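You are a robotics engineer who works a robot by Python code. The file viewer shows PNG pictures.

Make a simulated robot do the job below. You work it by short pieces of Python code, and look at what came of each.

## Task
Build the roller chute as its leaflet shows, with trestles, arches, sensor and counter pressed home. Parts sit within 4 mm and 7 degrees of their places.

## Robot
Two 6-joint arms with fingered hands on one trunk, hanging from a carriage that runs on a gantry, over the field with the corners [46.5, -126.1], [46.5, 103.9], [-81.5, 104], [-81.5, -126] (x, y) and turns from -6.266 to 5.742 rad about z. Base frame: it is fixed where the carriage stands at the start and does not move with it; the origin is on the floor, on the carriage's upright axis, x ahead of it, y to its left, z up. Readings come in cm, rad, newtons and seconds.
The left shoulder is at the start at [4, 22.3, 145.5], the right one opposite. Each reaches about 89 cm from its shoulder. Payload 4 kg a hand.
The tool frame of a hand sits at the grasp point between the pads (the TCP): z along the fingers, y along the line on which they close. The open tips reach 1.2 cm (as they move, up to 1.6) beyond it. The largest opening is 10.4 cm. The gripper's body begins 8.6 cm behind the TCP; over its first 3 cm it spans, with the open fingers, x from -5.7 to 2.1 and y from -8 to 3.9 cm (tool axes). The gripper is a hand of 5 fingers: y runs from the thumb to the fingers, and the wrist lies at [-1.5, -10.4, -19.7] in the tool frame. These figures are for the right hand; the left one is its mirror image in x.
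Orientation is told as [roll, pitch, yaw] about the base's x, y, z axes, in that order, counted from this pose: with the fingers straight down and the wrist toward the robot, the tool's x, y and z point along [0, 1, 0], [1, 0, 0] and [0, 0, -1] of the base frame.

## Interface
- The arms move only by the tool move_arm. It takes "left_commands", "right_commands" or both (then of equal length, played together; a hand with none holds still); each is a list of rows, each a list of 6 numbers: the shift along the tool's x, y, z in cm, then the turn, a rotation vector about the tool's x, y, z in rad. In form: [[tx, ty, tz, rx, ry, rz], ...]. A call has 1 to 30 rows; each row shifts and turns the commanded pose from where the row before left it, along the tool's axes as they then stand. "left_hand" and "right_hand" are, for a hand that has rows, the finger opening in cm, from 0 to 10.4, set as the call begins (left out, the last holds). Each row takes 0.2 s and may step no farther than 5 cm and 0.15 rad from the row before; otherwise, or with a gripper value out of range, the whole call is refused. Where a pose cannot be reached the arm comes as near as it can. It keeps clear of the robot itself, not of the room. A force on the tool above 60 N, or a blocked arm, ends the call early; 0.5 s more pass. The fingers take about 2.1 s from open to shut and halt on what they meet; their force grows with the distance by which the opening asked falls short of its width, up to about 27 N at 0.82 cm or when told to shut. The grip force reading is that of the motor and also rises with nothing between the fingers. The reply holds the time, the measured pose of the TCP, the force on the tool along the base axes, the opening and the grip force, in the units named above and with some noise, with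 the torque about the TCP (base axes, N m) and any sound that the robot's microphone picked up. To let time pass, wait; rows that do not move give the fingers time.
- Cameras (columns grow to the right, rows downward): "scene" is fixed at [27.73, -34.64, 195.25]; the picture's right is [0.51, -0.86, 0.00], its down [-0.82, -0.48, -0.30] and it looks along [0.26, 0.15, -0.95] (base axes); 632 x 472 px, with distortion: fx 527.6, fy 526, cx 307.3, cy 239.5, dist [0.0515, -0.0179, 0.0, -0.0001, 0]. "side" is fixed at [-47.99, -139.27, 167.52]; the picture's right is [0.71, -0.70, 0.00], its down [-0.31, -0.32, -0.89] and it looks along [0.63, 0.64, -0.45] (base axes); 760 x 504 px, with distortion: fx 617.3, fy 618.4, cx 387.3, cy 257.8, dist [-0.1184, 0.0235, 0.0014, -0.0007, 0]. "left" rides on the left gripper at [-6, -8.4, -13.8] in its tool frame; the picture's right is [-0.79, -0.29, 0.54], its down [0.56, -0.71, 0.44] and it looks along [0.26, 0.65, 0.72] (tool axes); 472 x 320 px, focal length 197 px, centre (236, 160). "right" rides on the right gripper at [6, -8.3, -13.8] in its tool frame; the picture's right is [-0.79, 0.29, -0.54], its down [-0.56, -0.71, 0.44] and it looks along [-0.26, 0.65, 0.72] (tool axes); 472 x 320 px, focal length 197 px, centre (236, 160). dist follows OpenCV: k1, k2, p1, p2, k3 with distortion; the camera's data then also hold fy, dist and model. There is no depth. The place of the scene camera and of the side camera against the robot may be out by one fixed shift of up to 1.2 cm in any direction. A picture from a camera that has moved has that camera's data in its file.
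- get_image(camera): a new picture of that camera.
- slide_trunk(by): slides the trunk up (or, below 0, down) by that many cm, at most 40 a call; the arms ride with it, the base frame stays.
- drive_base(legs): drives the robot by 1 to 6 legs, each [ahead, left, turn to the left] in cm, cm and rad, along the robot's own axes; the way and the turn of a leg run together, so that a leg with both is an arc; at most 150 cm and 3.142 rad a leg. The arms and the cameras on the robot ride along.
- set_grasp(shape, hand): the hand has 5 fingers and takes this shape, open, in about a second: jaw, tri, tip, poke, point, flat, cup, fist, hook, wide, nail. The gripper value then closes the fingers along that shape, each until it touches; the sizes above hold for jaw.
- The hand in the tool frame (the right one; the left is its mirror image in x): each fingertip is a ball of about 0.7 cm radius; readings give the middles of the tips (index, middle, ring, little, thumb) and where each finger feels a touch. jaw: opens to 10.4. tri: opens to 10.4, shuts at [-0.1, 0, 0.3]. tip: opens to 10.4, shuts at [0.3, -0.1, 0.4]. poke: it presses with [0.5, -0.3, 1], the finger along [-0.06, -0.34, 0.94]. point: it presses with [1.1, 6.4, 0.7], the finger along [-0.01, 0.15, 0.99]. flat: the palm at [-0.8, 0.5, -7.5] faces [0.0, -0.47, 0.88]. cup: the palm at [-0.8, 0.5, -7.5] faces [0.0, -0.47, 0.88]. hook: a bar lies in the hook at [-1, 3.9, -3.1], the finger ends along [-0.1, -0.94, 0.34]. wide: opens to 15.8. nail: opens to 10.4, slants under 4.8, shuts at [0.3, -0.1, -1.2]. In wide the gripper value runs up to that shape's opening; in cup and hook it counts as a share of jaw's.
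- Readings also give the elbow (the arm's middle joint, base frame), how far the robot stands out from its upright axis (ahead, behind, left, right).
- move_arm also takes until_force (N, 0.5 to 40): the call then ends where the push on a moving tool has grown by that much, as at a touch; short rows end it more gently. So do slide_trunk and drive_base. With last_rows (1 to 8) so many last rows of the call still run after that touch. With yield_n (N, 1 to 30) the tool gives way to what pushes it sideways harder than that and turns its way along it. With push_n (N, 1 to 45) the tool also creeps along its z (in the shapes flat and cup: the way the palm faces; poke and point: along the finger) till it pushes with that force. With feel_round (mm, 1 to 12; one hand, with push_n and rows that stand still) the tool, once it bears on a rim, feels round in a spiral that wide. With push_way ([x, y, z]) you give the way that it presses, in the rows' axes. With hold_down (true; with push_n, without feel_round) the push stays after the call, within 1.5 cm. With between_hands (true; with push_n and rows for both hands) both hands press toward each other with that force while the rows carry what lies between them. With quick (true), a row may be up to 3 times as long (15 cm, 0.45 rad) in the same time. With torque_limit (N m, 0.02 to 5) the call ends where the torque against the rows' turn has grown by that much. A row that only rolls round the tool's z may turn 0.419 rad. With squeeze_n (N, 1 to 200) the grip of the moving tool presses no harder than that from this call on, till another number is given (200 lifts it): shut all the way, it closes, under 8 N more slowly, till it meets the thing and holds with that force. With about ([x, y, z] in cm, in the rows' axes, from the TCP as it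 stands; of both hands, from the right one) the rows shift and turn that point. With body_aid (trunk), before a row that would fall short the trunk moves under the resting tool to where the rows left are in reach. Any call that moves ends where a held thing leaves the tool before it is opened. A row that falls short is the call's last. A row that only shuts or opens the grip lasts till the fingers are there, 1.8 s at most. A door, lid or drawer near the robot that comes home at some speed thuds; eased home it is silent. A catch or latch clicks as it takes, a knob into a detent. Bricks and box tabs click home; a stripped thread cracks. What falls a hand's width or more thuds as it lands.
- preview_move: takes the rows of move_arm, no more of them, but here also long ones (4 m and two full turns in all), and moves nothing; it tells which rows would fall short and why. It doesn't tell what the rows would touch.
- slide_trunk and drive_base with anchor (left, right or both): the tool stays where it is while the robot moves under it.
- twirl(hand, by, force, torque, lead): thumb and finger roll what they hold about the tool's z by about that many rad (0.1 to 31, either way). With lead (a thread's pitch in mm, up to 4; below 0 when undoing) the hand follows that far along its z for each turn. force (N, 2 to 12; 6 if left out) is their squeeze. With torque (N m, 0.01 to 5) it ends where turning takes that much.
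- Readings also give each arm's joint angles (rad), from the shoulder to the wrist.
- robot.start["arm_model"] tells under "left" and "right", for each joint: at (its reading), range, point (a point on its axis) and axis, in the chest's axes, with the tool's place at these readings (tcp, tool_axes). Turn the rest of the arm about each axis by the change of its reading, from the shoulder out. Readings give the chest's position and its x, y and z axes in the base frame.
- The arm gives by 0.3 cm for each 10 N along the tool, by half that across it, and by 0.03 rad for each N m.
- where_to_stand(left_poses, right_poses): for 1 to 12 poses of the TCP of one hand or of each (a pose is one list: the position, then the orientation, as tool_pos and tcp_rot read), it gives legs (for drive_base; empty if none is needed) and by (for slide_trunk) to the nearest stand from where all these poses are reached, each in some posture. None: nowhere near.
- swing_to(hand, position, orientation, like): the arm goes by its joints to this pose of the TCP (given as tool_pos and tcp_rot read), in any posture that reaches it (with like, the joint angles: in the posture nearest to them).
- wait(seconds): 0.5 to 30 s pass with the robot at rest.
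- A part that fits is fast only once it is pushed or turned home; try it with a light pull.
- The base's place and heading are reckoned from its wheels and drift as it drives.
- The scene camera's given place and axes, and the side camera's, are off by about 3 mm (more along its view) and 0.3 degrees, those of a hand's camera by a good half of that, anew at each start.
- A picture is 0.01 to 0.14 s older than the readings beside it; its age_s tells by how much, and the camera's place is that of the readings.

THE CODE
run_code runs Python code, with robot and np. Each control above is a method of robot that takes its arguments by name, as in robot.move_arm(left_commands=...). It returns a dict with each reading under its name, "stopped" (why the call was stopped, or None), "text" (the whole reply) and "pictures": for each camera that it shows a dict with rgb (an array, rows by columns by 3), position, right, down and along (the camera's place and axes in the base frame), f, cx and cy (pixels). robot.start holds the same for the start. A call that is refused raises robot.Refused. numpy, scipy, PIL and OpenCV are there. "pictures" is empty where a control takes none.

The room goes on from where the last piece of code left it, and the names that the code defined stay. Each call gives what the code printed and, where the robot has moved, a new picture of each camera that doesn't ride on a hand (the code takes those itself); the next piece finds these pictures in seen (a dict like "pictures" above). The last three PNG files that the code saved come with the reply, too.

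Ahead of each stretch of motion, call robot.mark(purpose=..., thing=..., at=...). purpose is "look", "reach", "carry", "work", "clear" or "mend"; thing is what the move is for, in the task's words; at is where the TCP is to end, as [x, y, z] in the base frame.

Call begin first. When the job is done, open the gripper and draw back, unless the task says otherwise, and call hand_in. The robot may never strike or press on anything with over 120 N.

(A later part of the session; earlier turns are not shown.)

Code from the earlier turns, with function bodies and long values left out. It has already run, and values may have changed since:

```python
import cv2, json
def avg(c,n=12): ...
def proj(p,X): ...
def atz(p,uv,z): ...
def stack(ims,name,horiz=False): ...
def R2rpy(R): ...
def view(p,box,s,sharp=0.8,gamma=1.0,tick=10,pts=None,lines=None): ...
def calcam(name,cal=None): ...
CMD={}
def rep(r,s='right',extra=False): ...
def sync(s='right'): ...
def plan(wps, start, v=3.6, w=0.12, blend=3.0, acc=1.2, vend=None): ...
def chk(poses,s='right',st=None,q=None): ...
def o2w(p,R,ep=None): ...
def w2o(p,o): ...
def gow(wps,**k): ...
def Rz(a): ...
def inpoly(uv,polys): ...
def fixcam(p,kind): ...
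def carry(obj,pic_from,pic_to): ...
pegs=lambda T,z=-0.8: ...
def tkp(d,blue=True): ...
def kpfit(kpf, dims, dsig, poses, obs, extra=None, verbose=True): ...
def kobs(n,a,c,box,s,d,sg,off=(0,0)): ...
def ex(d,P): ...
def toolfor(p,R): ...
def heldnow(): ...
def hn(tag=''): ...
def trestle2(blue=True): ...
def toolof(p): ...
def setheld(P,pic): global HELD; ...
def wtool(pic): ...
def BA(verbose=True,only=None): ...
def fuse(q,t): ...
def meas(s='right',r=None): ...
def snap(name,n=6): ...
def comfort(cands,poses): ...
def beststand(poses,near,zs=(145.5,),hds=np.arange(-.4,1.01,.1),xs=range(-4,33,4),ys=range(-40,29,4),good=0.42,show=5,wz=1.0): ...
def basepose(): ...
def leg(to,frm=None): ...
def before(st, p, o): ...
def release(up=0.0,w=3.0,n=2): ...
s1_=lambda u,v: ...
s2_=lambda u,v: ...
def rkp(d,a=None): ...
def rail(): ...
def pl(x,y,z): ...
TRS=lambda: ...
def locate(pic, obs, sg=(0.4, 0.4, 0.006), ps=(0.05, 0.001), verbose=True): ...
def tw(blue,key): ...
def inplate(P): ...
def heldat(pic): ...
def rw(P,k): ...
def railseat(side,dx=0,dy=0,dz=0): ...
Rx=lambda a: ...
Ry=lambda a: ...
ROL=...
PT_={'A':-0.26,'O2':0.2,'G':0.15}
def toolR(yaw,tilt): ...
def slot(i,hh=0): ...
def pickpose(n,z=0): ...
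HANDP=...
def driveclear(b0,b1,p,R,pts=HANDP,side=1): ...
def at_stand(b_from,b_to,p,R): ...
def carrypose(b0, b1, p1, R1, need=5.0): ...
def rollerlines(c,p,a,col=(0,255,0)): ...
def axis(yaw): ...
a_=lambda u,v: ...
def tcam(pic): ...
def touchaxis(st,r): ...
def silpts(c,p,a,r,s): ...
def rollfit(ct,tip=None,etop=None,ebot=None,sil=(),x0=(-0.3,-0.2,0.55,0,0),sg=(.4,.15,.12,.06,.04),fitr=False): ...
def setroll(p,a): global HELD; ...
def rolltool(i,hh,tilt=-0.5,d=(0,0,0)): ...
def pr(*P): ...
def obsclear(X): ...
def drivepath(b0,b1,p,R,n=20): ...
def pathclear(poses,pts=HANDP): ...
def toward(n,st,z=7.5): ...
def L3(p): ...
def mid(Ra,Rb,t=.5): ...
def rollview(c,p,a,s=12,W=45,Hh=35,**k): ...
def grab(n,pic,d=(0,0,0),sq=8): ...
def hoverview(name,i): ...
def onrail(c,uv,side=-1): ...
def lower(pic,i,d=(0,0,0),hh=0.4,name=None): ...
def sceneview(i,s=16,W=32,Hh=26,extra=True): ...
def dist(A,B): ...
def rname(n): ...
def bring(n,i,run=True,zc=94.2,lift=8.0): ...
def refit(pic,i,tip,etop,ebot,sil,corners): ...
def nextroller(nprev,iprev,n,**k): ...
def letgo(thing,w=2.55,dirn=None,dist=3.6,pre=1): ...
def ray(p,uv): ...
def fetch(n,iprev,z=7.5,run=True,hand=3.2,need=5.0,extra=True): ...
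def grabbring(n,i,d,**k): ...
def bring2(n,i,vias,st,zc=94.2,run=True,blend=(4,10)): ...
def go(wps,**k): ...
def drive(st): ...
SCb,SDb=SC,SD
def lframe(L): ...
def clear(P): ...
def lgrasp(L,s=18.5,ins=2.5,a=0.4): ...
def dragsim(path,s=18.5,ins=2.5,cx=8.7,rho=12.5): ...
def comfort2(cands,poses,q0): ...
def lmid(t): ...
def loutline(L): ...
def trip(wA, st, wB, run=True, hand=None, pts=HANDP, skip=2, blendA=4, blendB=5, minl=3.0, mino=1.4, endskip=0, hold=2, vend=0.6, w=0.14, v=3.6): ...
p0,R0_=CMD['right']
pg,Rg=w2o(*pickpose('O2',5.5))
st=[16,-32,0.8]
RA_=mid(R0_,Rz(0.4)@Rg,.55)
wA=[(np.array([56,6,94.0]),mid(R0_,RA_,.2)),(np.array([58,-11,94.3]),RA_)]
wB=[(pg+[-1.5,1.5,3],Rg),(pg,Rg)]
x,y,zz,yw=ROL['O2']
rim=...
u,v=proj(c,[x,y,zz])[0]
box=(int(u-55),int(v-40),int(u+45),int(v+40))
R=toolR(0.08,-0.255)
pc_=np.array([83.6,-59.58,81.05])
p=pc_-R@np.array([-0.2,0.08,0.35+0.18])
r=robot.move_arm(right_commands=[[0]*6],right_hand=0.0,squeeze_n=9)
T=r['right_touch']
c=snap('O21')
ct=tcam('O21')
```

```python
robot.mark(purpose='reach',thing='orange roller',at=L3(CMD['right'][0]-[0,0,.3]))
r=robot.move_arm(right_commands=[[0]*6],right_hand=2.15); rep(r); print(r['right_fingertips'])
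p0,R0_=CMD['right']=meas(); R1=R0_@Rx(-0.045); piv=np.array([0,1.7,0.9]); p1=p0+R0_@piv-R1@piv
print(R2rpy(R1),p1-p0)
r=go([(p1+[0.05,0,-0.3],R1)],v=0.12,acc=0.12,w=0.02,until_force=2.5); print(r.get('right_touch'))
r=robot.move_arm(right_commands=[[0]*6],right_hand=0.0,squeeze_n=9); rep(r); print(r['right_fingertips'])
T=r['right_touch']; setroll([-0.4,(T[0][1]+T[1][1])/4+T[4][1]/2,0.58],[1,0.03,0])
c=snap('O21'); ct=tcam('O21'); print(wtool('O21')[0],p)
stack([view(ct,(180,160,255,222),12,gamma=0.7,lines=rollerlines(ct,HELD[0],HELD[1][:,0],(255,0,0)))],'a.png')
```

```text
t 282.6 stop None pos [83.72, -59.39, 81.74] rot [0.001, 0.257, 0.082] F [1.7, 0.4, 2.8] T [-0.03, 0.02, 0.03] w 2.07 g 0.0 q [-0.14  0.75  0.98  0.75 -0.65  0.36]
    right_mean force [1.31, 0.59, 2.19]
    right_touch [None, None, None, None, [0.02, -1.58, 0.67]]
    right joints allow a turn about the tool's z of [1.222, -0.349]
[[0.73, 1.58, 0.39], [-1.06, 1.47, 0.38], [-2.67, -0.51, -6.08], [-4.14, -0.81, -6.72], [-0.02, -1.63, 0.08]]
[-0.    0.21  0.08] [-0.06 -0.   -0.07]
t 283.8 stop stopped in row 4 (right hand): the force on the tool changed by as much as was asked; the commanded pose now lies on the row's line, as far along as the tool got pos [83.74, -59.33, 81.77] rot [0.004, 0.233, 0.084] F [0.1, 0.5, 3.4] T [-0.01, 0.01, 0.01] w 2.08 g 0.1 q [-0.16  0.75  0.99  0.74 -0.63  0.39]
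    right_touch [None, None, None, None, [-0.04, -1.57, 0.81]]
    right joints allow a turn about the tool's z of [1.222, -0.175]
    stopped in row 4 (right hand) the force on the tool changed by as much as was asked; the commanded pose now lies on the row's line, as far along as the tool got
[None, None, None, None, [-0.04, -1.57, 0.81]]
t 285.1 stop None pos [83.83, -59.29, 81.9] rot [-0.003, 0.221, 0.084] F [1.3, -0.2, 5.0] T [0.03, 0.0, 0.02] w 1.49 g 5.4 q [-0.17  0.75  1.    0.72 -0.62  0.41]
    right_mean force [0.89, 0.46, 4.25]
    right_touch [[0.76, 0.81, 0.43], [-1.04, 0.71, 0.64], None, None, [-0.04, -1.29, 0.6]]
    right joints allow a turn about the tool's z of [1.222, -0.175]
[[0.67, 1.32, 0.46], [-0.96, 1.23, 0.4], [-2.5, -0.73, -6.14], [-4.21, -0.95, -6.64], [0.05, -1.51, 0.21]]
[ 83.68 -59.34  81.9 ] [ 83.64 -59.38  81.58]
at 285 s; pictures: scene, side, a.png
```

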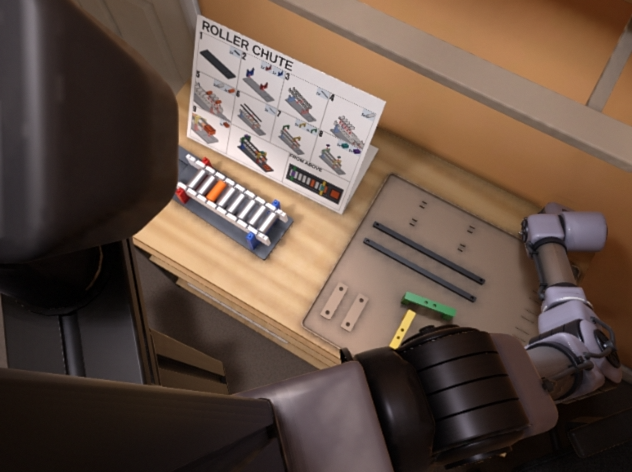

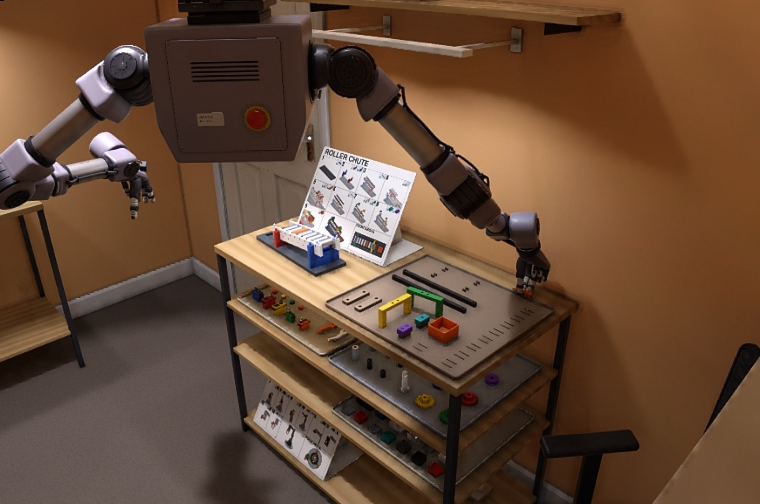

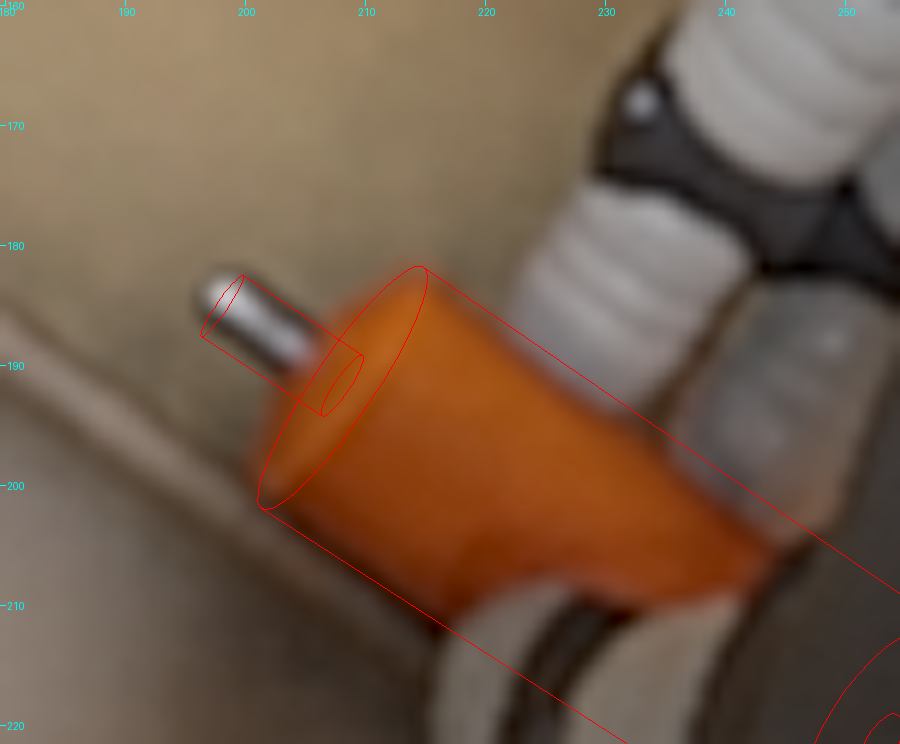

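```python
p0,R0_=CMD['right']=meas(); piv=np.array([-0.3,-0.2,0.9]); ax0=p0+R0_@piv; print('roller',o2w(ax0,R0_)[0])
dirx=np.array([np.cos(.08),np.sin(.08),0]); R1=w2o([0,0,0],toolR(0.08,-0.05))[1]
robot.mark(purpose='work',thing='orange roller',at=L3(ax0+dirx*1.7-R1@piv))
up=np.array([0,0,0.06])
wps=[(p0+up+dirx*0.9,R0_),(ax0+up+dirx*1.7-R1@piv,R1)]
r=go(wps,v=0.5,acc=0.3,w=0.06,blend=0.4); print(r.get('right_touch'))
c=snap('O21'); ct=tcam('O21'); print(wtool('O21')[0])
stack([view(ct,(170,160,255,232),11,gamma=0.7,lines=rollerlines(ct,piv,[1,0,0],(255,0,0)))],'a.png')
```

```text
roller [ 83.31 -59.68  81.07]
t 286.8 stop None pos [85.17, -59.01, 82.12] rot [0.001, 0.061, 0.082] F [-5.2, 0.6, 10.8] T [-0.01, 0.25, -0.06] w 1.31 g 9.1 q [-0.23  0.72  1.02  0.53 -0.42  0.59]
    right_touch [[0.69, 0.43, 0.48], [-1.0, 0.31, 0.49], None, None, [-0.2, -1.65, 0.74]]
    right joints allow a turn about the tool's z of [1.396, 0.0]
   err mm [-2.21  0.81  1.67] mrad [ 1.55 11.28 -1.91]
[[0.69, 0.43, 0.48], [-1.0, 0.31, 0.49], None, None, [-0.2, -1.65, 0.74]]
[ 85.   -59.15  82.18]
at 287 s; pictures: scene, side, a.png
```

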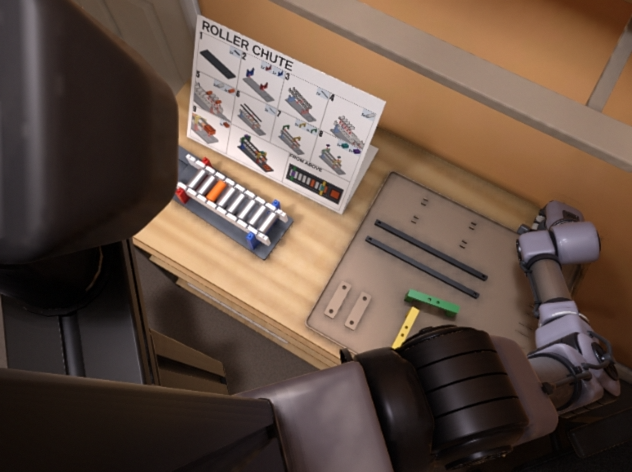

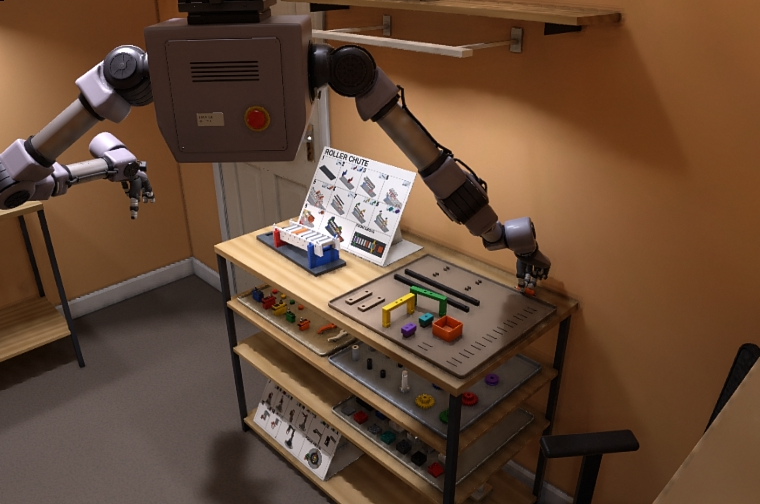

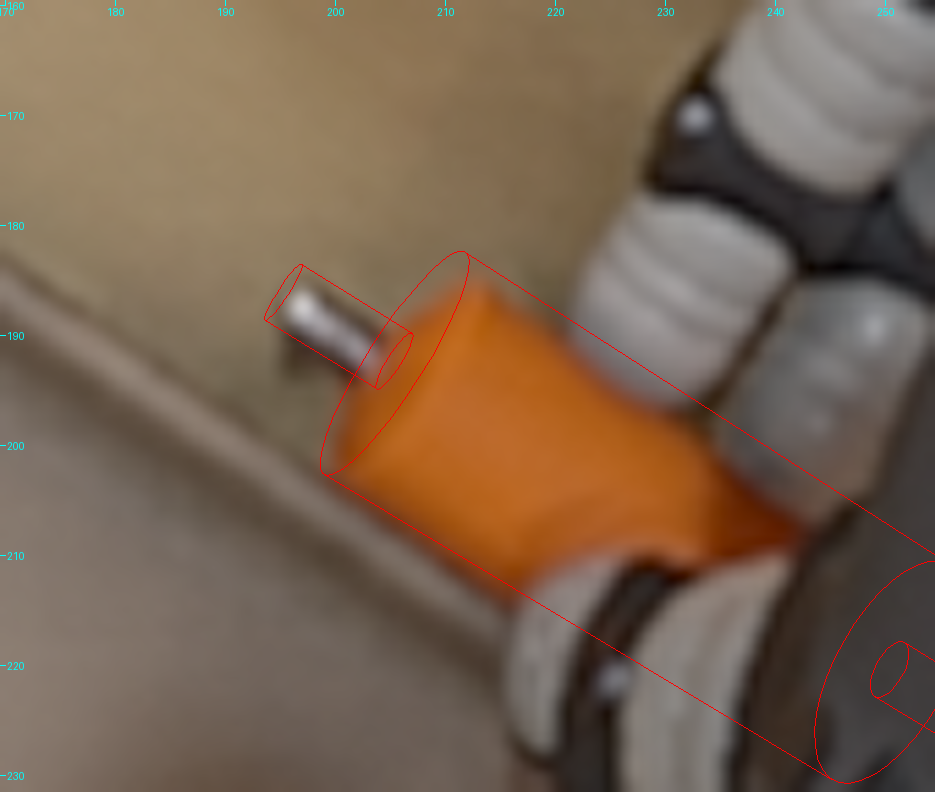

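```python
SCt,SDt=SCb,SDb   # tray as it was
def trayshift(show=True):
    S=fixcam(avg('scene',10),'scene'); out=[]
    for name,uv,z in(('hole1',(376.3,224.6),81.6),('hole2',(367,241),81.6),('pad',(342,288),80.9),('cornerFL',(391,176),81.3),('cornerNL',(307,324),81.3),('marks',(424,205),80.6),('hole3',(480.5,279.5),81.6)):
        u,v=int(round(uv[0])),int(round(uv[1])); g=lambda q:cv2.resize(q['f32'].mean(2),None,fx=4,fy=4,interpolation=cv2.INTER_CUBIC)
        A=g(SC0)[4*(v-7):4*(v+8),4*(u-7):4*(u+8)]; B=g(S)[4*(v-16):4*(v+17),4*(u-16):4*(u+17)]; m=cv2.matchTemplate(B,A,cv2.TM_CCOEFF_NORMED); j,i=np.unravel_index(m.argmax(),m.shape)
        d=np.array([i,j])/4-9; a=atz(SC0,uv,z); b=atz(S,np.array(uv)+d,z); out.append((a,b,m.max())); 
        if show: print(name,a,b-a,round(float(m.max()),2))
    G=[o for o in out if o[2]>0.8]; A=np.array([o[0][:2] for o in G]); B=np.array([o[1][:2] for o in G]); ca,cb=A.mean(0),B.mean(0)
    th=np.arctan2(((A-ca)[:,0]*(B-cb)[:,1]-(A-ca)[:,1]*(B-cb)[:,0]).sum(),((A-ca)*(B-cb)).sum()); f=lambda q:np.r_[Rz(th)[:2,:2]@(np.array(q[:2])-ca)+cb,q[2:]]
    print('turn',round(th,4),'at roller',f([82.3,-59.5])-[82.3,-59.5],'centre',f([62,-46])-[62,-46]); return f,th,S
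SC0=calcam('S0')
if 'f32' not in SC0: SC0['f32']=SC0['rgb'].astype(np.float32)
f,th,S=trayshift()
stack([view(SC0,(290,160,600,370),3),view(S,(290,160,600,370),3)],'a.png')
print(robot.start.keys())
```

```text
hole1 [ 68.86 -27.76  81.6 ] [ 0.62 -0.11  0.  ] 0.99
hole2 [ 64.37 -27.81  81.6 ] [ 0.64 -0.16  0.  ] 0.99
pad [ 52.3  -28.21  80.9 ] [ 0.69 -1.5   0.  ] 0.57
cornerFL [ 81.29 -25.01  81.3 ] [0.54 0.09 0.  ] 0.84
cornerNL [ 41.56 -25.61  81.3 ] [ 0.54 -0.61  0.  ] 0.6
marks [ 78.98 -34.9   80.6 ] [-2.81  0.43  0.  ] 0.45
hole3 [ 69.1 -53.3  81.6] [ 1.04 -0.11  0.  ] 0.99
turn 0.0164 at roller [1.14 0.12] centre [ 0.92 -0.22]
dict_keys(['stopped', 'text', 't', 'left_tool_pos', 'left_tcp_rot', 'left_contact_force', 'left_torque', 'left_width', 'left_finger_force', 'left_shape', 'left_fingertips', 'left_joint angles', 'left_elbow', 'right_tool_pos', 'right_tcp_rot', 'right_contact_force', 'right_torque', 'right_width', 'right_finger_force', 'right_shape', 'right_fingertips', 'right_joint angles', 'right_elbow', 'trunk travel left (down, up)', 'robot x, y, heading', 'stands out', 'chest position', 'chest axes', 'pictures', 'arm_model'])
at 287 s; pictures: a.png
```

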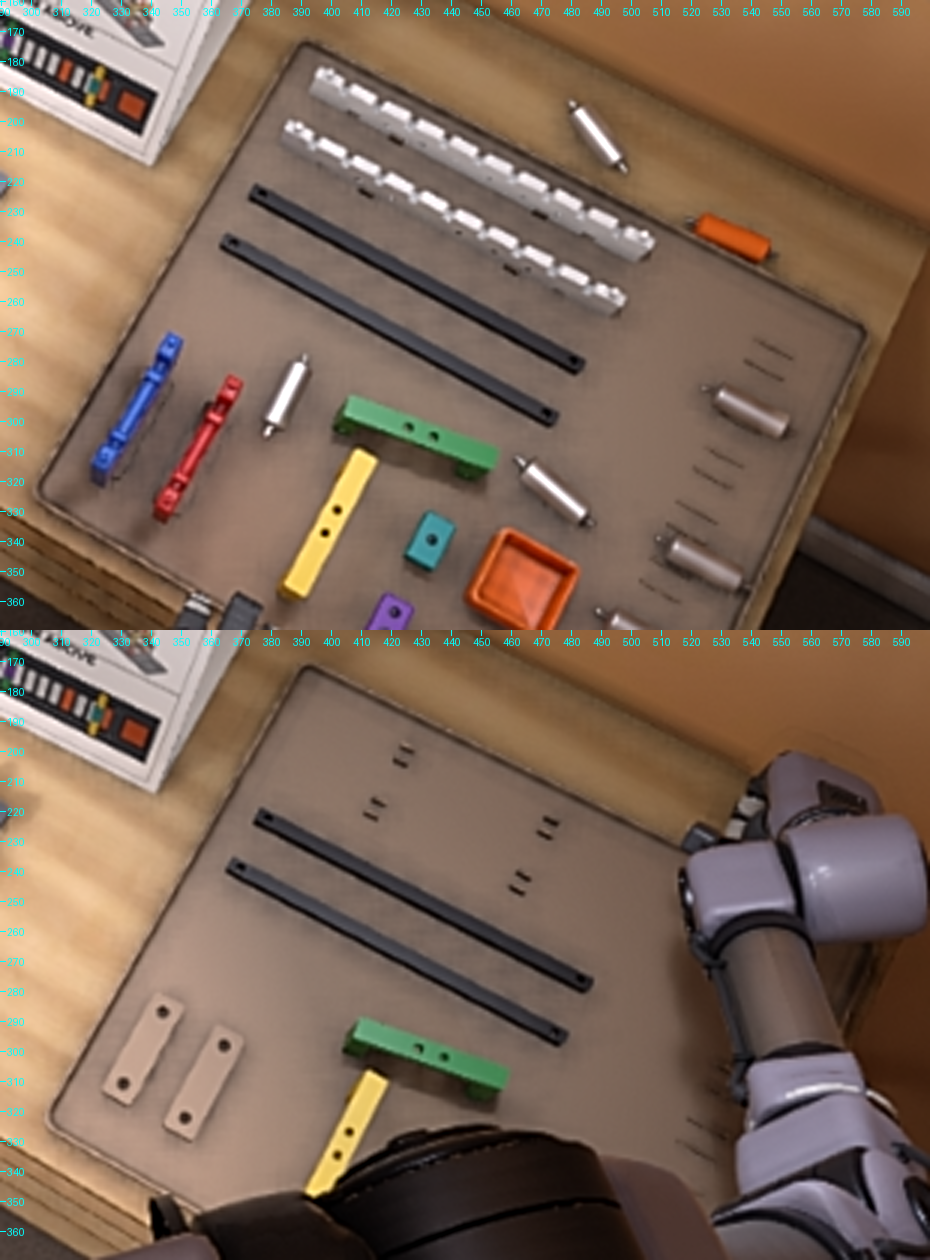

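```python
p0,R0_=CMD['right']; robot.mark(purpose='mend',thing='tray',at=L3(p0-dirx*1.1))
dv=R0_.T@np.array([-0.28,0,0.]); rows=[[0.]*6]*2+[L3(np.r_[dv,0,0,0])]*4
r=robot.move_arm(right_commands=rows,right_hand=3.5,push_n=7); rep(r); print(r['right_fingertips']); sync()
f,th,S=trayshift()
c=snap('O21'); print(wtool('O21')[0])
view(c,(160,160,265,250),10,gamma=0.7,lines=rollerlines(c,np.array([84.75,-59.5,81.05]),axis(.08))).save('a.png')
```

```text
t 289.4 stop None pos [84.34, -59.03, 81.45] rot [0.007, 0.053, 0.084] F [2.4, -0.2, 7.1] T [-0.03, 0.11, 0.03] w 3.27 g 0.1 q [-0.25  0.71  1.02  0.49 -0.39  0.62]
    right_touch [None, None, None, None, [0.45, -2.53, 1.22]]
    right joints allow a turn about the tool's z of [1.571, 0.0]
[[0.77, 2.42, 0.39], [-1.01, 2.41, 0.33], [-2.62, -0.69, -5.54], [-4.13, -1.01, -6.26], [0.02, -2.2, 0.34]]
hole1 [ 68.86 -27.76  81.6 ] [ 0.62 -0.11  0.  ] 0.99
hole2 [ 64.37 -27.81  81.6 ] [ 0.62 -0.24  0.  ] 0.99
pad [ 52.3  -28.21  80.9 ] [ 0.69 -1.5   0.  ] 0.58
cornerFL [ 81.29 -25.01  81.3 ] [0.54 0.09 0.  ] 0.84
cornerNL [ 41.56 -25.61  81.3 ] [ 0.54 -0.61  0.  ] 0.61
marks [ 78.98 -34.9   80.6 ] [-2.79  0.38  0.  ] 0.45
hole3 [ 69.1 -53.3  81.6] [ 1.02 -0.18  0.  ] 0.99
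turn 0.0168 at roller [1.14 0.08] centre [ 0.91 -0.26]
[ 84.12 -59.07  81.46]
at 289 s; pictures: scene, side, a.png
```

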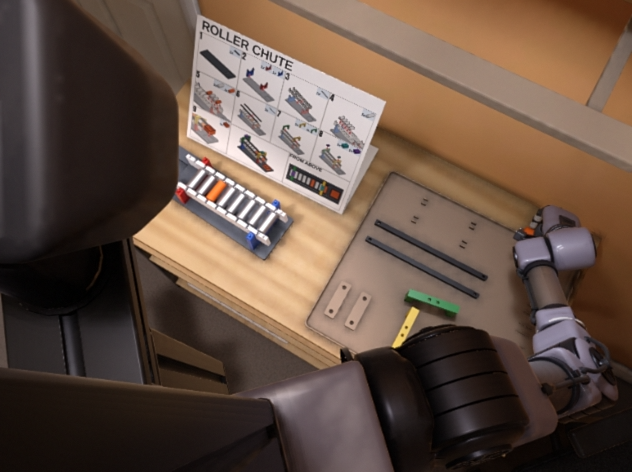

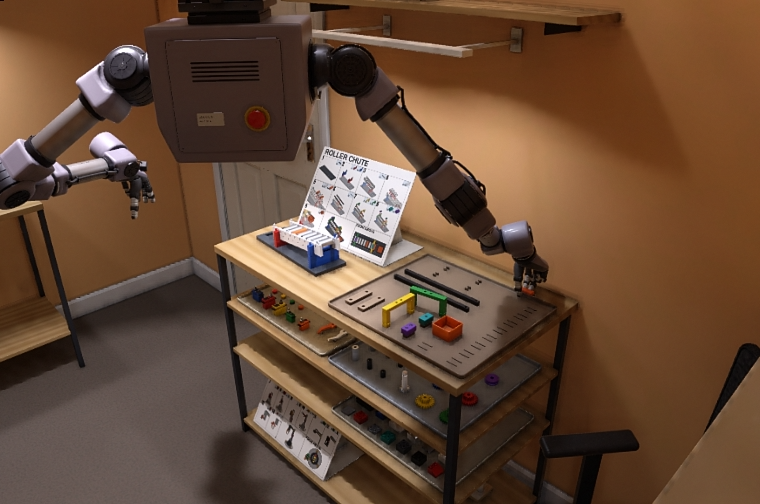

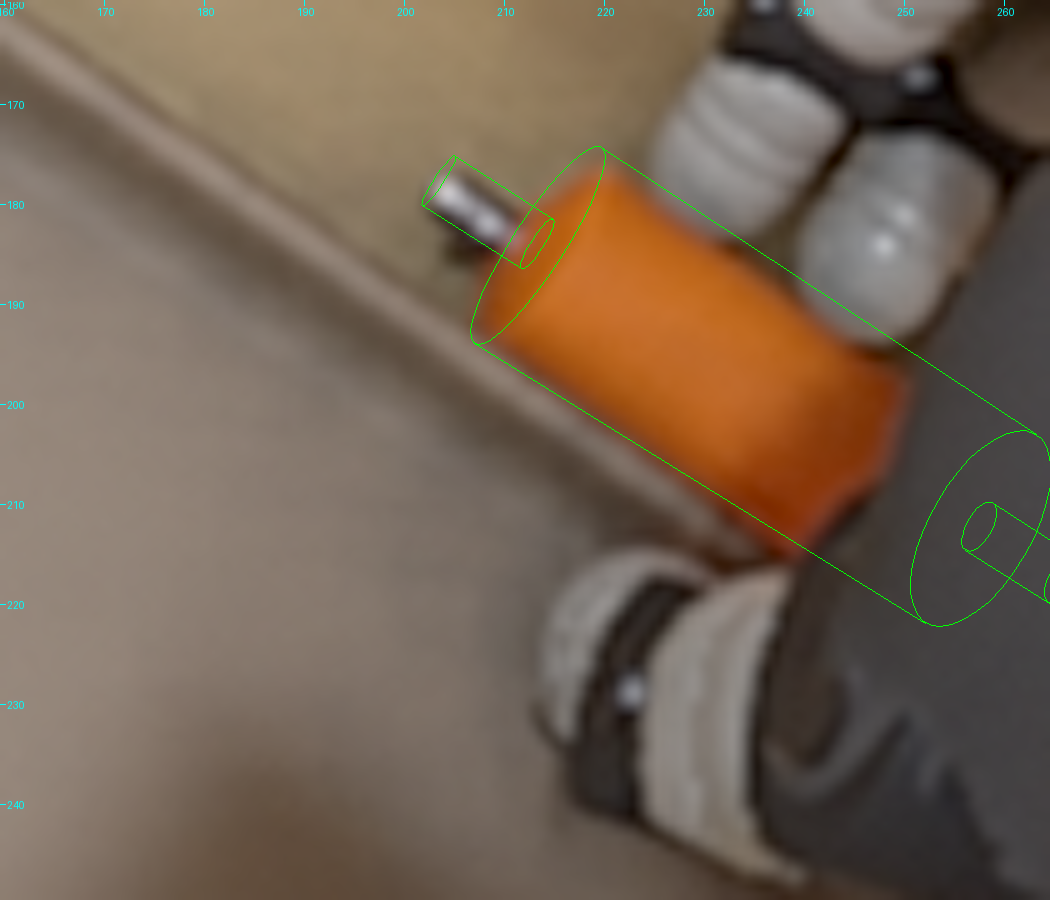

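```python
def line2(obs):
    # a line along y seen in several pictures -> x, z
    A=[];b=[]
    for c_,uv in obs:
        d=ray(c_,uv)[0]; n=np.array([d[2],-d[0]]); n/=np.linalg.norm(n); A.append(n); b.append(n@np.array(c_['position'])[[0,2]])
    A=np.array(A); x=np.linalg.lstsq(A,b,rcond=None)[0]; return x,A@x-b
print('wall at top of skirting',line2([(SCb,(560,331.5)),(SCb,(632,368)),(SDb,(510,459)),(SDb,(573,497.5))]))
print('skirting foot',atz(SCb,(556,344),0),atz(SCb,(632,384.5),0))
print('rim top',line2([(calcam('kO2'),(170,197.3)),(calcam('kO2'),(200,218.3)),(calcam('kG'),(200,267.5)),(SCb,(470,213.8)),(SCb,(560,260))]))
print('rim now',atz(c,(180,175.5),81.2),atz(c,(220,203.5),81.2))
```

```text
wall at top of skirting (array([92.73,  9.83]), array([-0.34,  0.34, -0.09,  0.08]))
skirting foot [  90.9 -100.1    0. ] [  91.19 -127.76    0.  ]
rim top (array([82.37, 80.51]), array([-0.02, -0.02,  0.04, -0.  ,  0.  ]))
rim now [ 83.27 -54.31  81.2 ] [ 83.35 -58.33  81.2 ]
at 289 s; pictures: none, as the robot has not moved
```

```python
CMD['right']=w2o(*wtool('O21')); RA_=toolR(0.07,0.03)
robot.mark(purpose='work',thing='orange roller',at=L3(w2o([86.72,-59.2,82.6],RA_)[0]))
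gow([([84.15,-59.15,82.3],mid(wtool('O21')[1],RA_,.5)),([84.6,-59.35,82.62],RA_)],v=0.9,acc=0.45,blend=0.4,vend=0.5)
r=gow([([86.72,-59.2,82.62],RA_)],hand=1.6,v=0.3,acc=0.2,vend=0.1,until_force=4); print(r.get('right_touch'),r['right_fingertips'])
c=snap('O21'); print(wtool('O21')[0])
view(c,(160,160,265,250),10,gamma=0.7,lines=rollerlines(c,np.array([86.5,-59.38,81.03]),axis(.07))).save('a.png')
```

```text
t 290.4 stop None pos [84.4, -59.4, 82.16] rot [-0.004, -0.03, 0.072] F [0.3, 0.0, 0.5] T [-0.01, 0.0, 0.01] w 3.35 g 0.1 q [-0.3   0.7   1.04  0.25 -0.3   0.86]
    right joints allow a turn about the tool's z of [1.745, 0.0]
   err mm [-3.43 -1.   -3.43] mrad [-3.42 -1.25 -0.75]
t 291.9 stop stopped in row 5 (right hand): the force on the tool changed by as much as was asked; the commanded pose now lies on the row's line, as far along as the tool got pos [85.14, -59.42, 82.3] rot [-0.002, -0.03, 0.071] F [-1.2, 0.8, 3.0] T [-0.01, 0.0, -0.03] w 1.88 g 7.8 q [-0.27  0.7   1.01  0.29 -0.31  0.81]
    right_touch [[0.64, 0.84, 0.68], None, None, None, [-0.34, -1.25, 0.94]]
    right joints allow a turn about the tool's z of [1.745, 0.0]
    stopped in row 5 (right hand) the force on the tool changed by as much as was asked; the commanded pose now lies on the row's line, as far along as the tool got
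[[0.64, 0.84, 0.68], None, None, None, [-0.34, -1.25, 0.94]] [[0.66, 1.28, 0.42], [-1.02, 1.33, 0.25], [-2.67, -0.57, -6.3], [-4.3, -0.87, -6.72], [0.05, -1.22, 0.09]]
[ 85.12 -59.41  82.34]
at 292 s; pictures: scene, side, a.png
```

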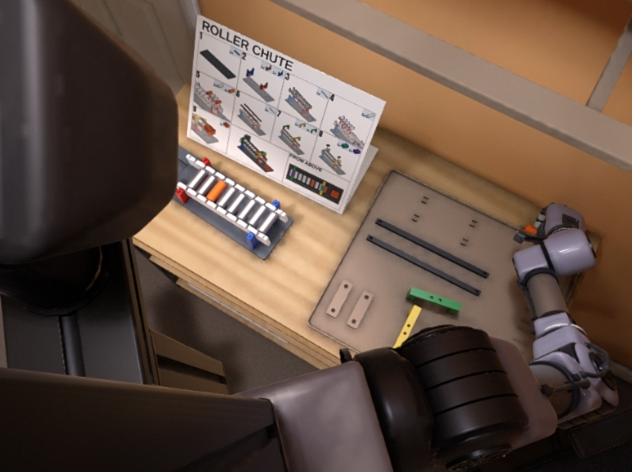

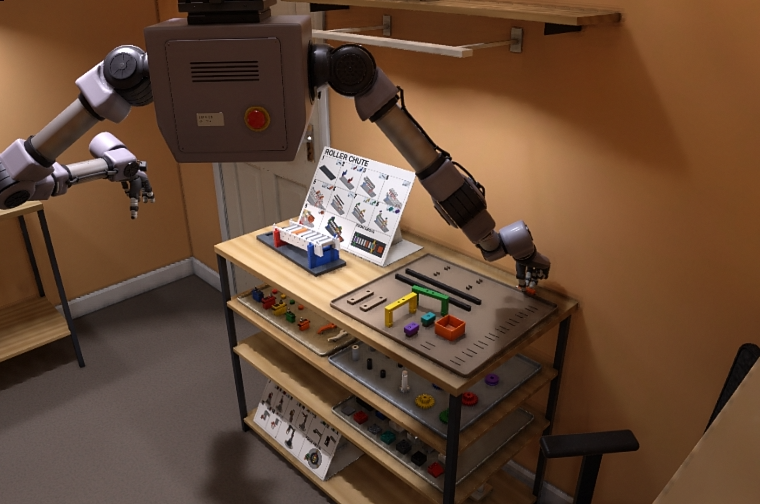

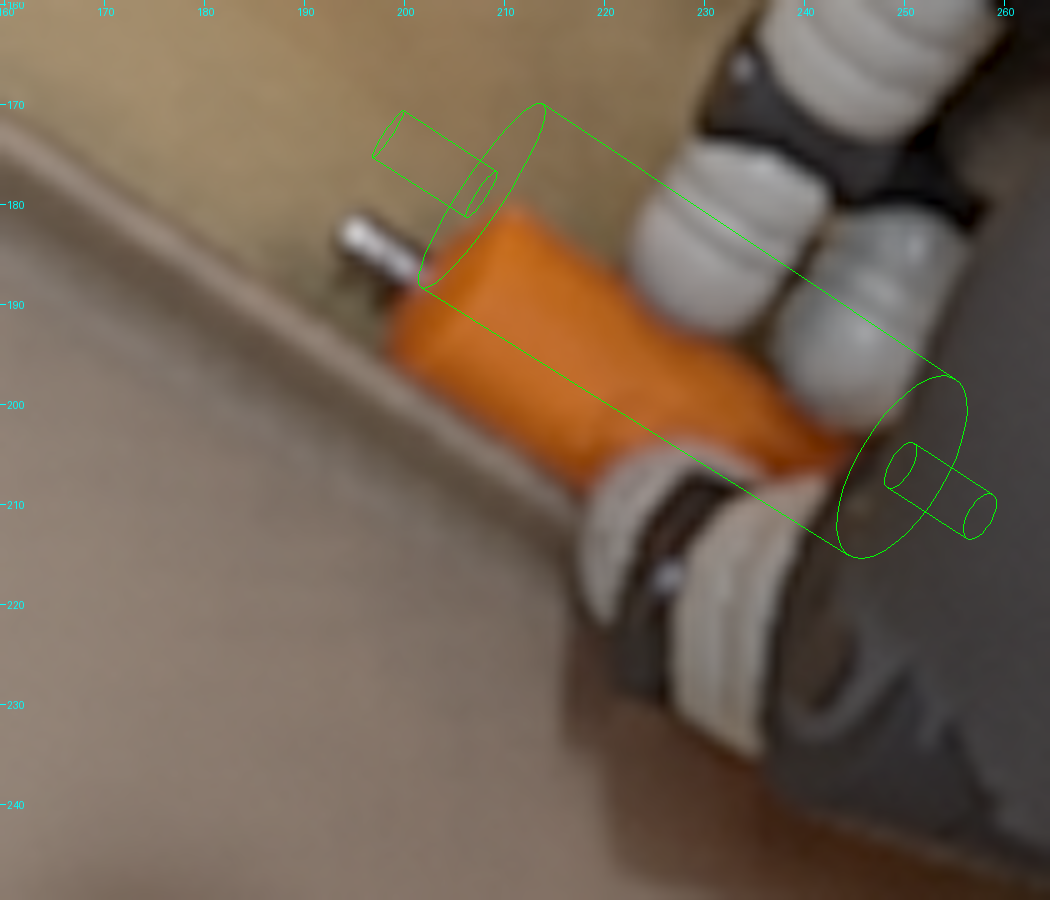

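```python
f,th,S=trayshift()
CMD['right']=w2o(*wtool('O21')); RB_=toolR(0.03,-0.12)
xr=f([82.52,-52.5])[0]; print('rim outer edge',xr)
ph=np.array([xr+0.7+0.5-2.35,-52.5,81.62])
robot.mark(purpose='mend',thing='tray',at=L3(w2o(ph-[2.6,0,0],RB_)[0]))
p0,R0_=wtool('O21')
r=gow([(p0+[0,0,1.2],R0_),(ph+[0.3,-1,1.9],RB_),(ph+[0,0,1.2],RB_),(ph+[0,0,.35],RB_)],hand=3.3,v=2.0,acc=0.6,blend=1.0,vend=0.5)
c=snap('T1'); print(wtool('T1')[0],r['right_fingertips'],r.get('right_touch'))
rim=[(np.array([f([X,Y,81.0]) for Y in np.arange(-66,-40,1.)]),col) for X,col in((82.5,(255,0,0)),)]
view(c,(140,130,300,260),7,gamma=0.7,lines=rim+rollerlines(c,np.array([85.2,-59.5,81.03]),axis(.07))).save('a.png')
```

```text
hole1 [ 68.86 -27.76  81.6 ] [ 1.   -0.17  0.  ] 0.99
hole2 [ 64.37 -27.81  81.6 ] [ 0.99 -0.29  0.  ] 0.99
pad [ 52.3  -28.21  80.9 ] [ 1.  -1.7  0. ] 0.54
cornerFL [ 81.29 -25.01  81.3 ] [0.91 0.22 0.  ] 0.84
cornerNL [ 41.56 -25.61  81.3 ] [ 0.93 -0.95  0.  ] 0.68
marks [ 78.98 -34.9   80.6 ] [-2.58  0.04  0.  ] 0.53
hole3 [ 69.1 -53.3  81.6] [ 1.72 -0.16  0.  ] 0.99
turn 0.0289 at roller [1.9  0.24] centre [ 1.52 -0.35]
rim outer edge 84.21932720160414
t 294.2 stop None pos [83.09, -52.35, 81.9] rot [-0.004, 0.123, 0.036] F [0.9, 0.5, 0.1] T [0.01, 0.02, -0.01] w 3.09 g 0.0 q [-0.19  0.64  1.15  0.32 -0.62  0.77]
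    right joints allow a turn about the tool's z of [1.571, -1.047]
   err mm [-1.72  0.06 -0.59] mrad [-3.66  1.14  1.98]
[ 82.9  -52.49  81.91] [[0.86, 2.21, 0.37], [-1.02, 2.35, 0.33], [-2.61, -0.8, -5.59], [-4.14, -1.03, -6.25], [-0.04, -2.39, 0.3]] None
at 294 s; pictures: scene, side, a.png
```

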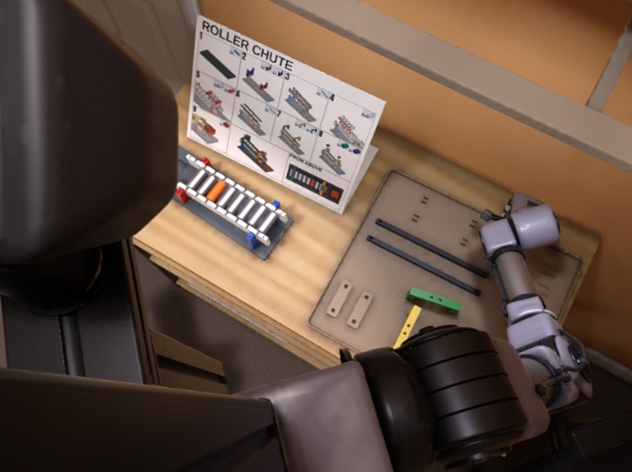

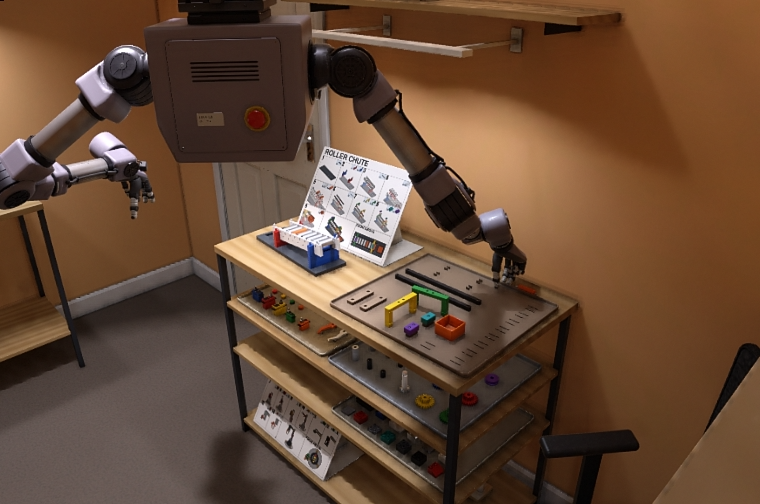

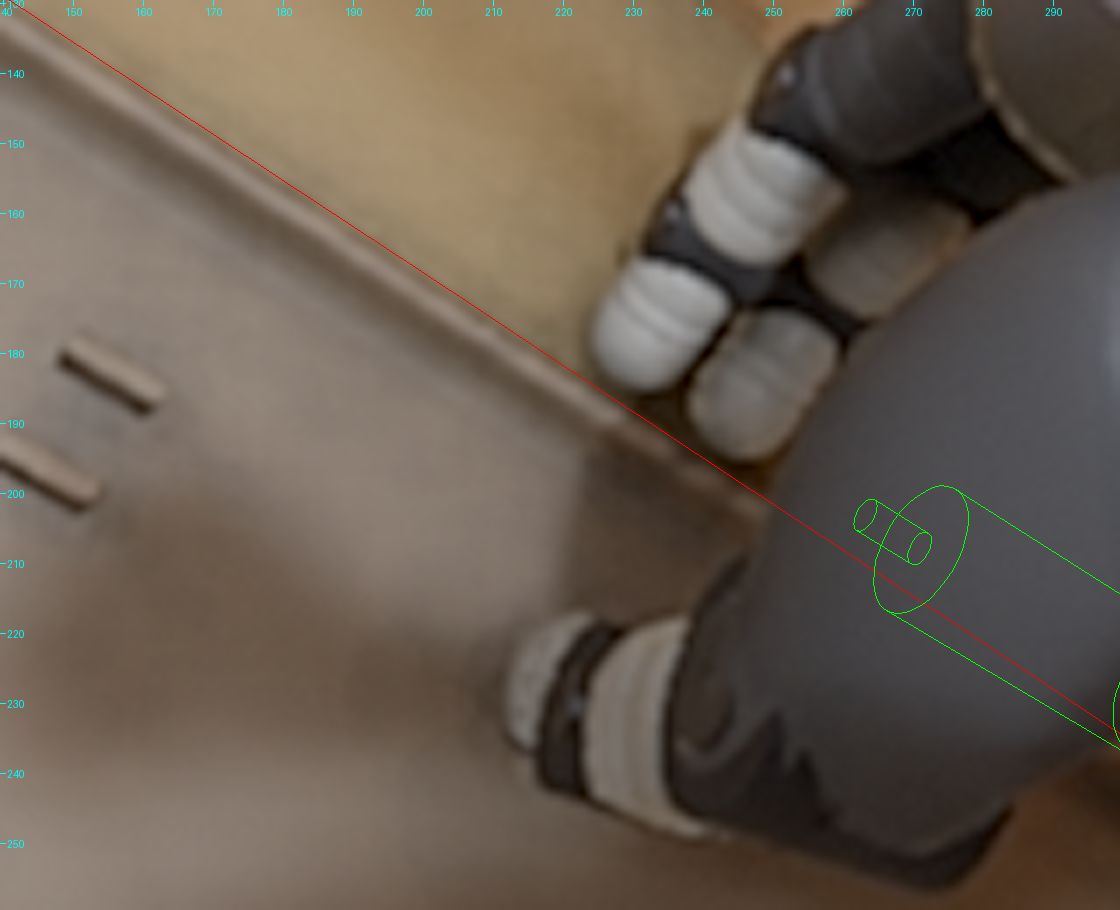

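```python
CMD['right']=w2o(*wtool('T1')); p0,R0_=wtool('T1')
r=gow([(p0+[0,0,-0.22],RB_),(p0+[-2.5,0,-0.22],RB_)],v=0.5,acc=0.25,blend=0.15,until_force=8); print(r.get('right_touch'))
f,th,S=trayshift()
c=snap('T2'); print(wtool('T2')[0])
SD=fixcam(avg('side',6),'side')
stack([view(S,(490,200,590,280),8,lines=rollerlines(S,np.array([85.5,-59.45,81.03]),axis(.07))),view(SD,(480,255,560,320),8,lines=rollerlines(SD,np.array([85.5,-59.45,81.03]),axis(.07)))],'a.png',True)
```

```text
t 296.1 stop None pos [80.75, -52.48, 81.73] rot [-0.003, 0.12, 0.035] F [2.6, -0.8, 0.4] T [0.0, 0.0, 0.01] w 3.23 g 0.1 q [-0.27  0.63  1.24  0.26 -0.63  0.86]
    right_touch [[0.79, 1.88, 0.49], [-1.0, 1.83, 0.49], None, None, None]
    right joints allow a turn about the tool's z of [1.745, -0.524]
   err mm [ 2.57 -0.45  0.53] mrad [-4.93 -0.02  1.61]
[[0.79, 1.88, 0.49], [-1.0, 1.83, 0.49], None, None, None]
hole1 [ 68.86 -27.76  81.6 ] [-0.43 -0.1   0.  ] 0.99
hole2 [ 64.37 -27.81  81.6 ] [-0.41 -0.22  0.  ] 0.98
pad [ 52.3  -28.21  80.9 ] [-0.37 -1.46  0.  ] 0.54
cornerFL [ 81.29 -25.01  81.3 ] [-0.49  0.2   0.  ] 0.82
cornerNL [ 41.56 -25.61  81.3 ] [-0.54 -0.56  0.  ] 0.58
marks [ 78.98 -34.9   80.6 ] [0.72 0.11 0.  ] 0.35
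hole3 [ 69.1 -53.3  81.6] [-0.02 -0.07  0.  ] 0.83
turn 0.0179 at roller [0.13 0.16] centre [-0.11 -0.21]
[ 80.65 -52.54  81.74]
at 296 s; pictures: scene, side, a.png
```

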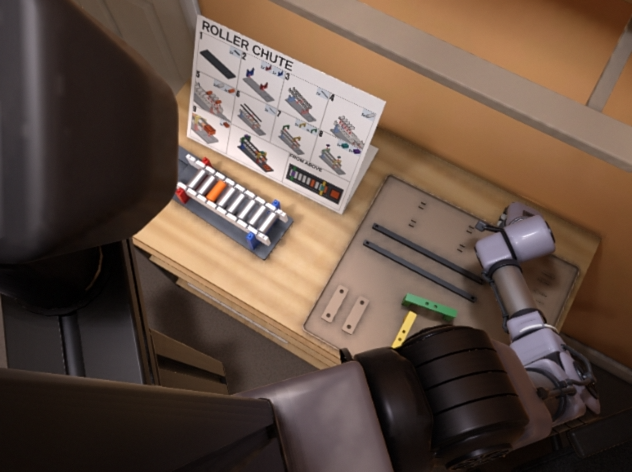

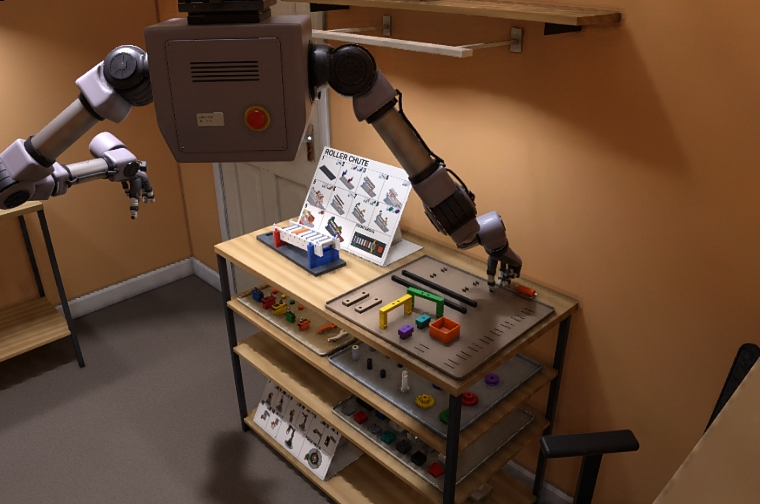

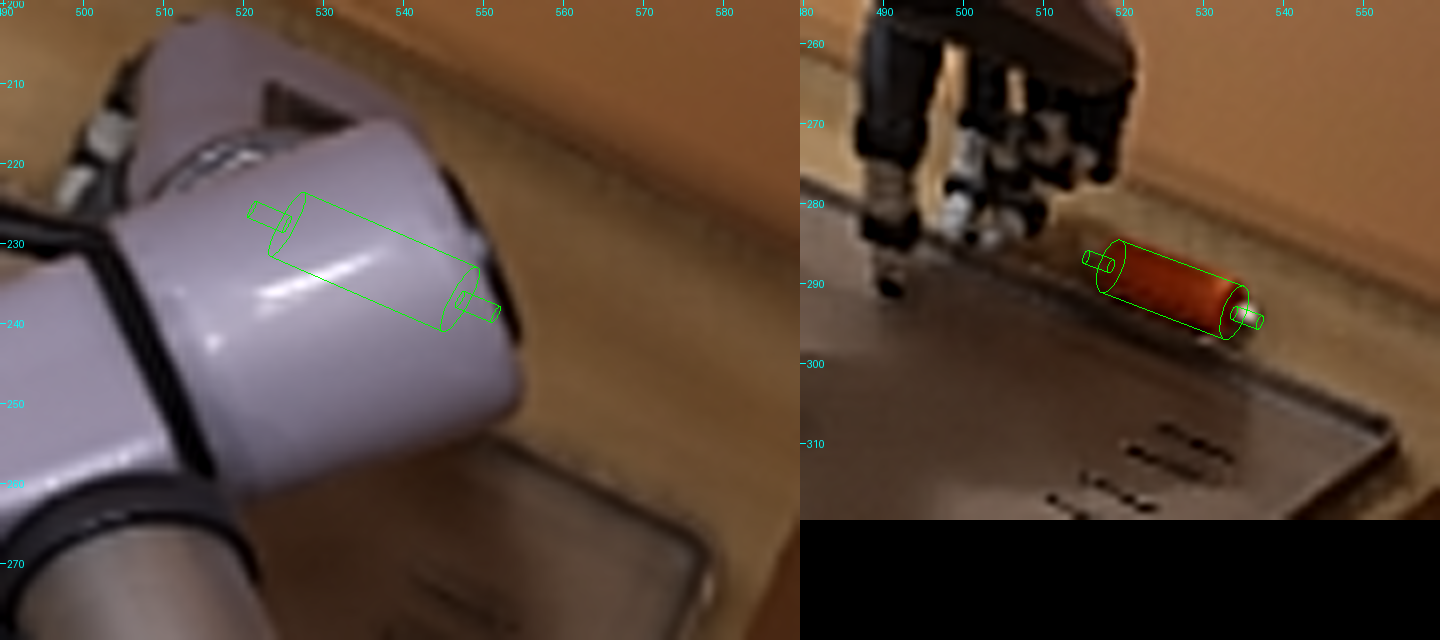

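```python
p0,R0_=CMD['right']
r=go([(p0+[-0.6,0,0],R0_)],v=0.3,acc=0.2,until_force=8)
p0,R0_=CMD['right']; PT_['O2']=-0.04; ROL['O2']=(85.5,-59.45,81.03,0.06)
robot.mark(purpose='reach',thing='orange roller',at=L3(w2o(*pickpose('O2'))[0]))
pg,Rg=w2o(*pickpose('O2',2.6))
r=go([(p0+[0.5,0,0.1],R0_),(p0+[0.9,-0.3,2.7],R0_),(pg,Rg)],hand=2.75,v=2.2,acc=0.6,blend=[0.3,1.5],vend=0.6,hold=2)
f,th,S=trayshift(False)
c=snap('kO2b',10); x,y,zz,yw=ROL['O2']; print(wtool('kO2b')[0],r['right_fingertips'])
rim=[(np.array([f([X,Y,81.0]) for Y in np.arange(-66,-40,1.)]),col) for X,col in((82.5,(255,0,0)),)]
view(c,(160,170,260,250),11,gamma=0.7,lines=rim+rollerlines(c,np.array([x,y,zz]),axis(yw))).save('a.png')
```

```text
t 297.1 stop None pos [80.18, -52.46, 81.69] rot [-0.003, 0.12, 0.035] F [1.8, -0.5, 0.0] T [0.0, 0.0, 0.0] w 3.3 g 0.1 q [-0.29  0.63  1.26  0.24 -0.63  0.88]
    right_touch [[0.8, 1.84, 0.38], [-0.95, 1.67, 0.46], None, None, None]
    right joints allow a turn about the tool's z of [1.745, -0.524]
   err mm [ 1.79 -0.27  0.84] mrad [-3.26 -0.25  1.73]
t 299.1 stop None pos [85.8, -59.32, 84.2] rot [0.007, 0.042, 0.057] F [-0.1, -0.3, 1.1] T [-0.01, 0.01, 0.03] w 2.71 g 0.0 q [-0.27  0.76  1.09  0.48 -0.44  0.7 ]
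    right_mean force [0.43, 0.18, 0.17]
    right joints allow a turn about the tool's z of [1.571, -0.175]
   err mm [0.94 0.14 2.36] mrad [ 4.24  1.61 -5.86]
turn 0.0143 at roller [-0.55  0.18] centre [-0.74 -0.11]
[ 85.71 -59.43  84.19] [[0.71, 2.05, 0.44], [-0.98, 2.05, 0.43], [-2.64, -0.7, -5.62], [-4.14, -1.03, -6.25], [-0.06, -2.08, 0.28]]
at 299 s; pictures: scene, side, a.png
```

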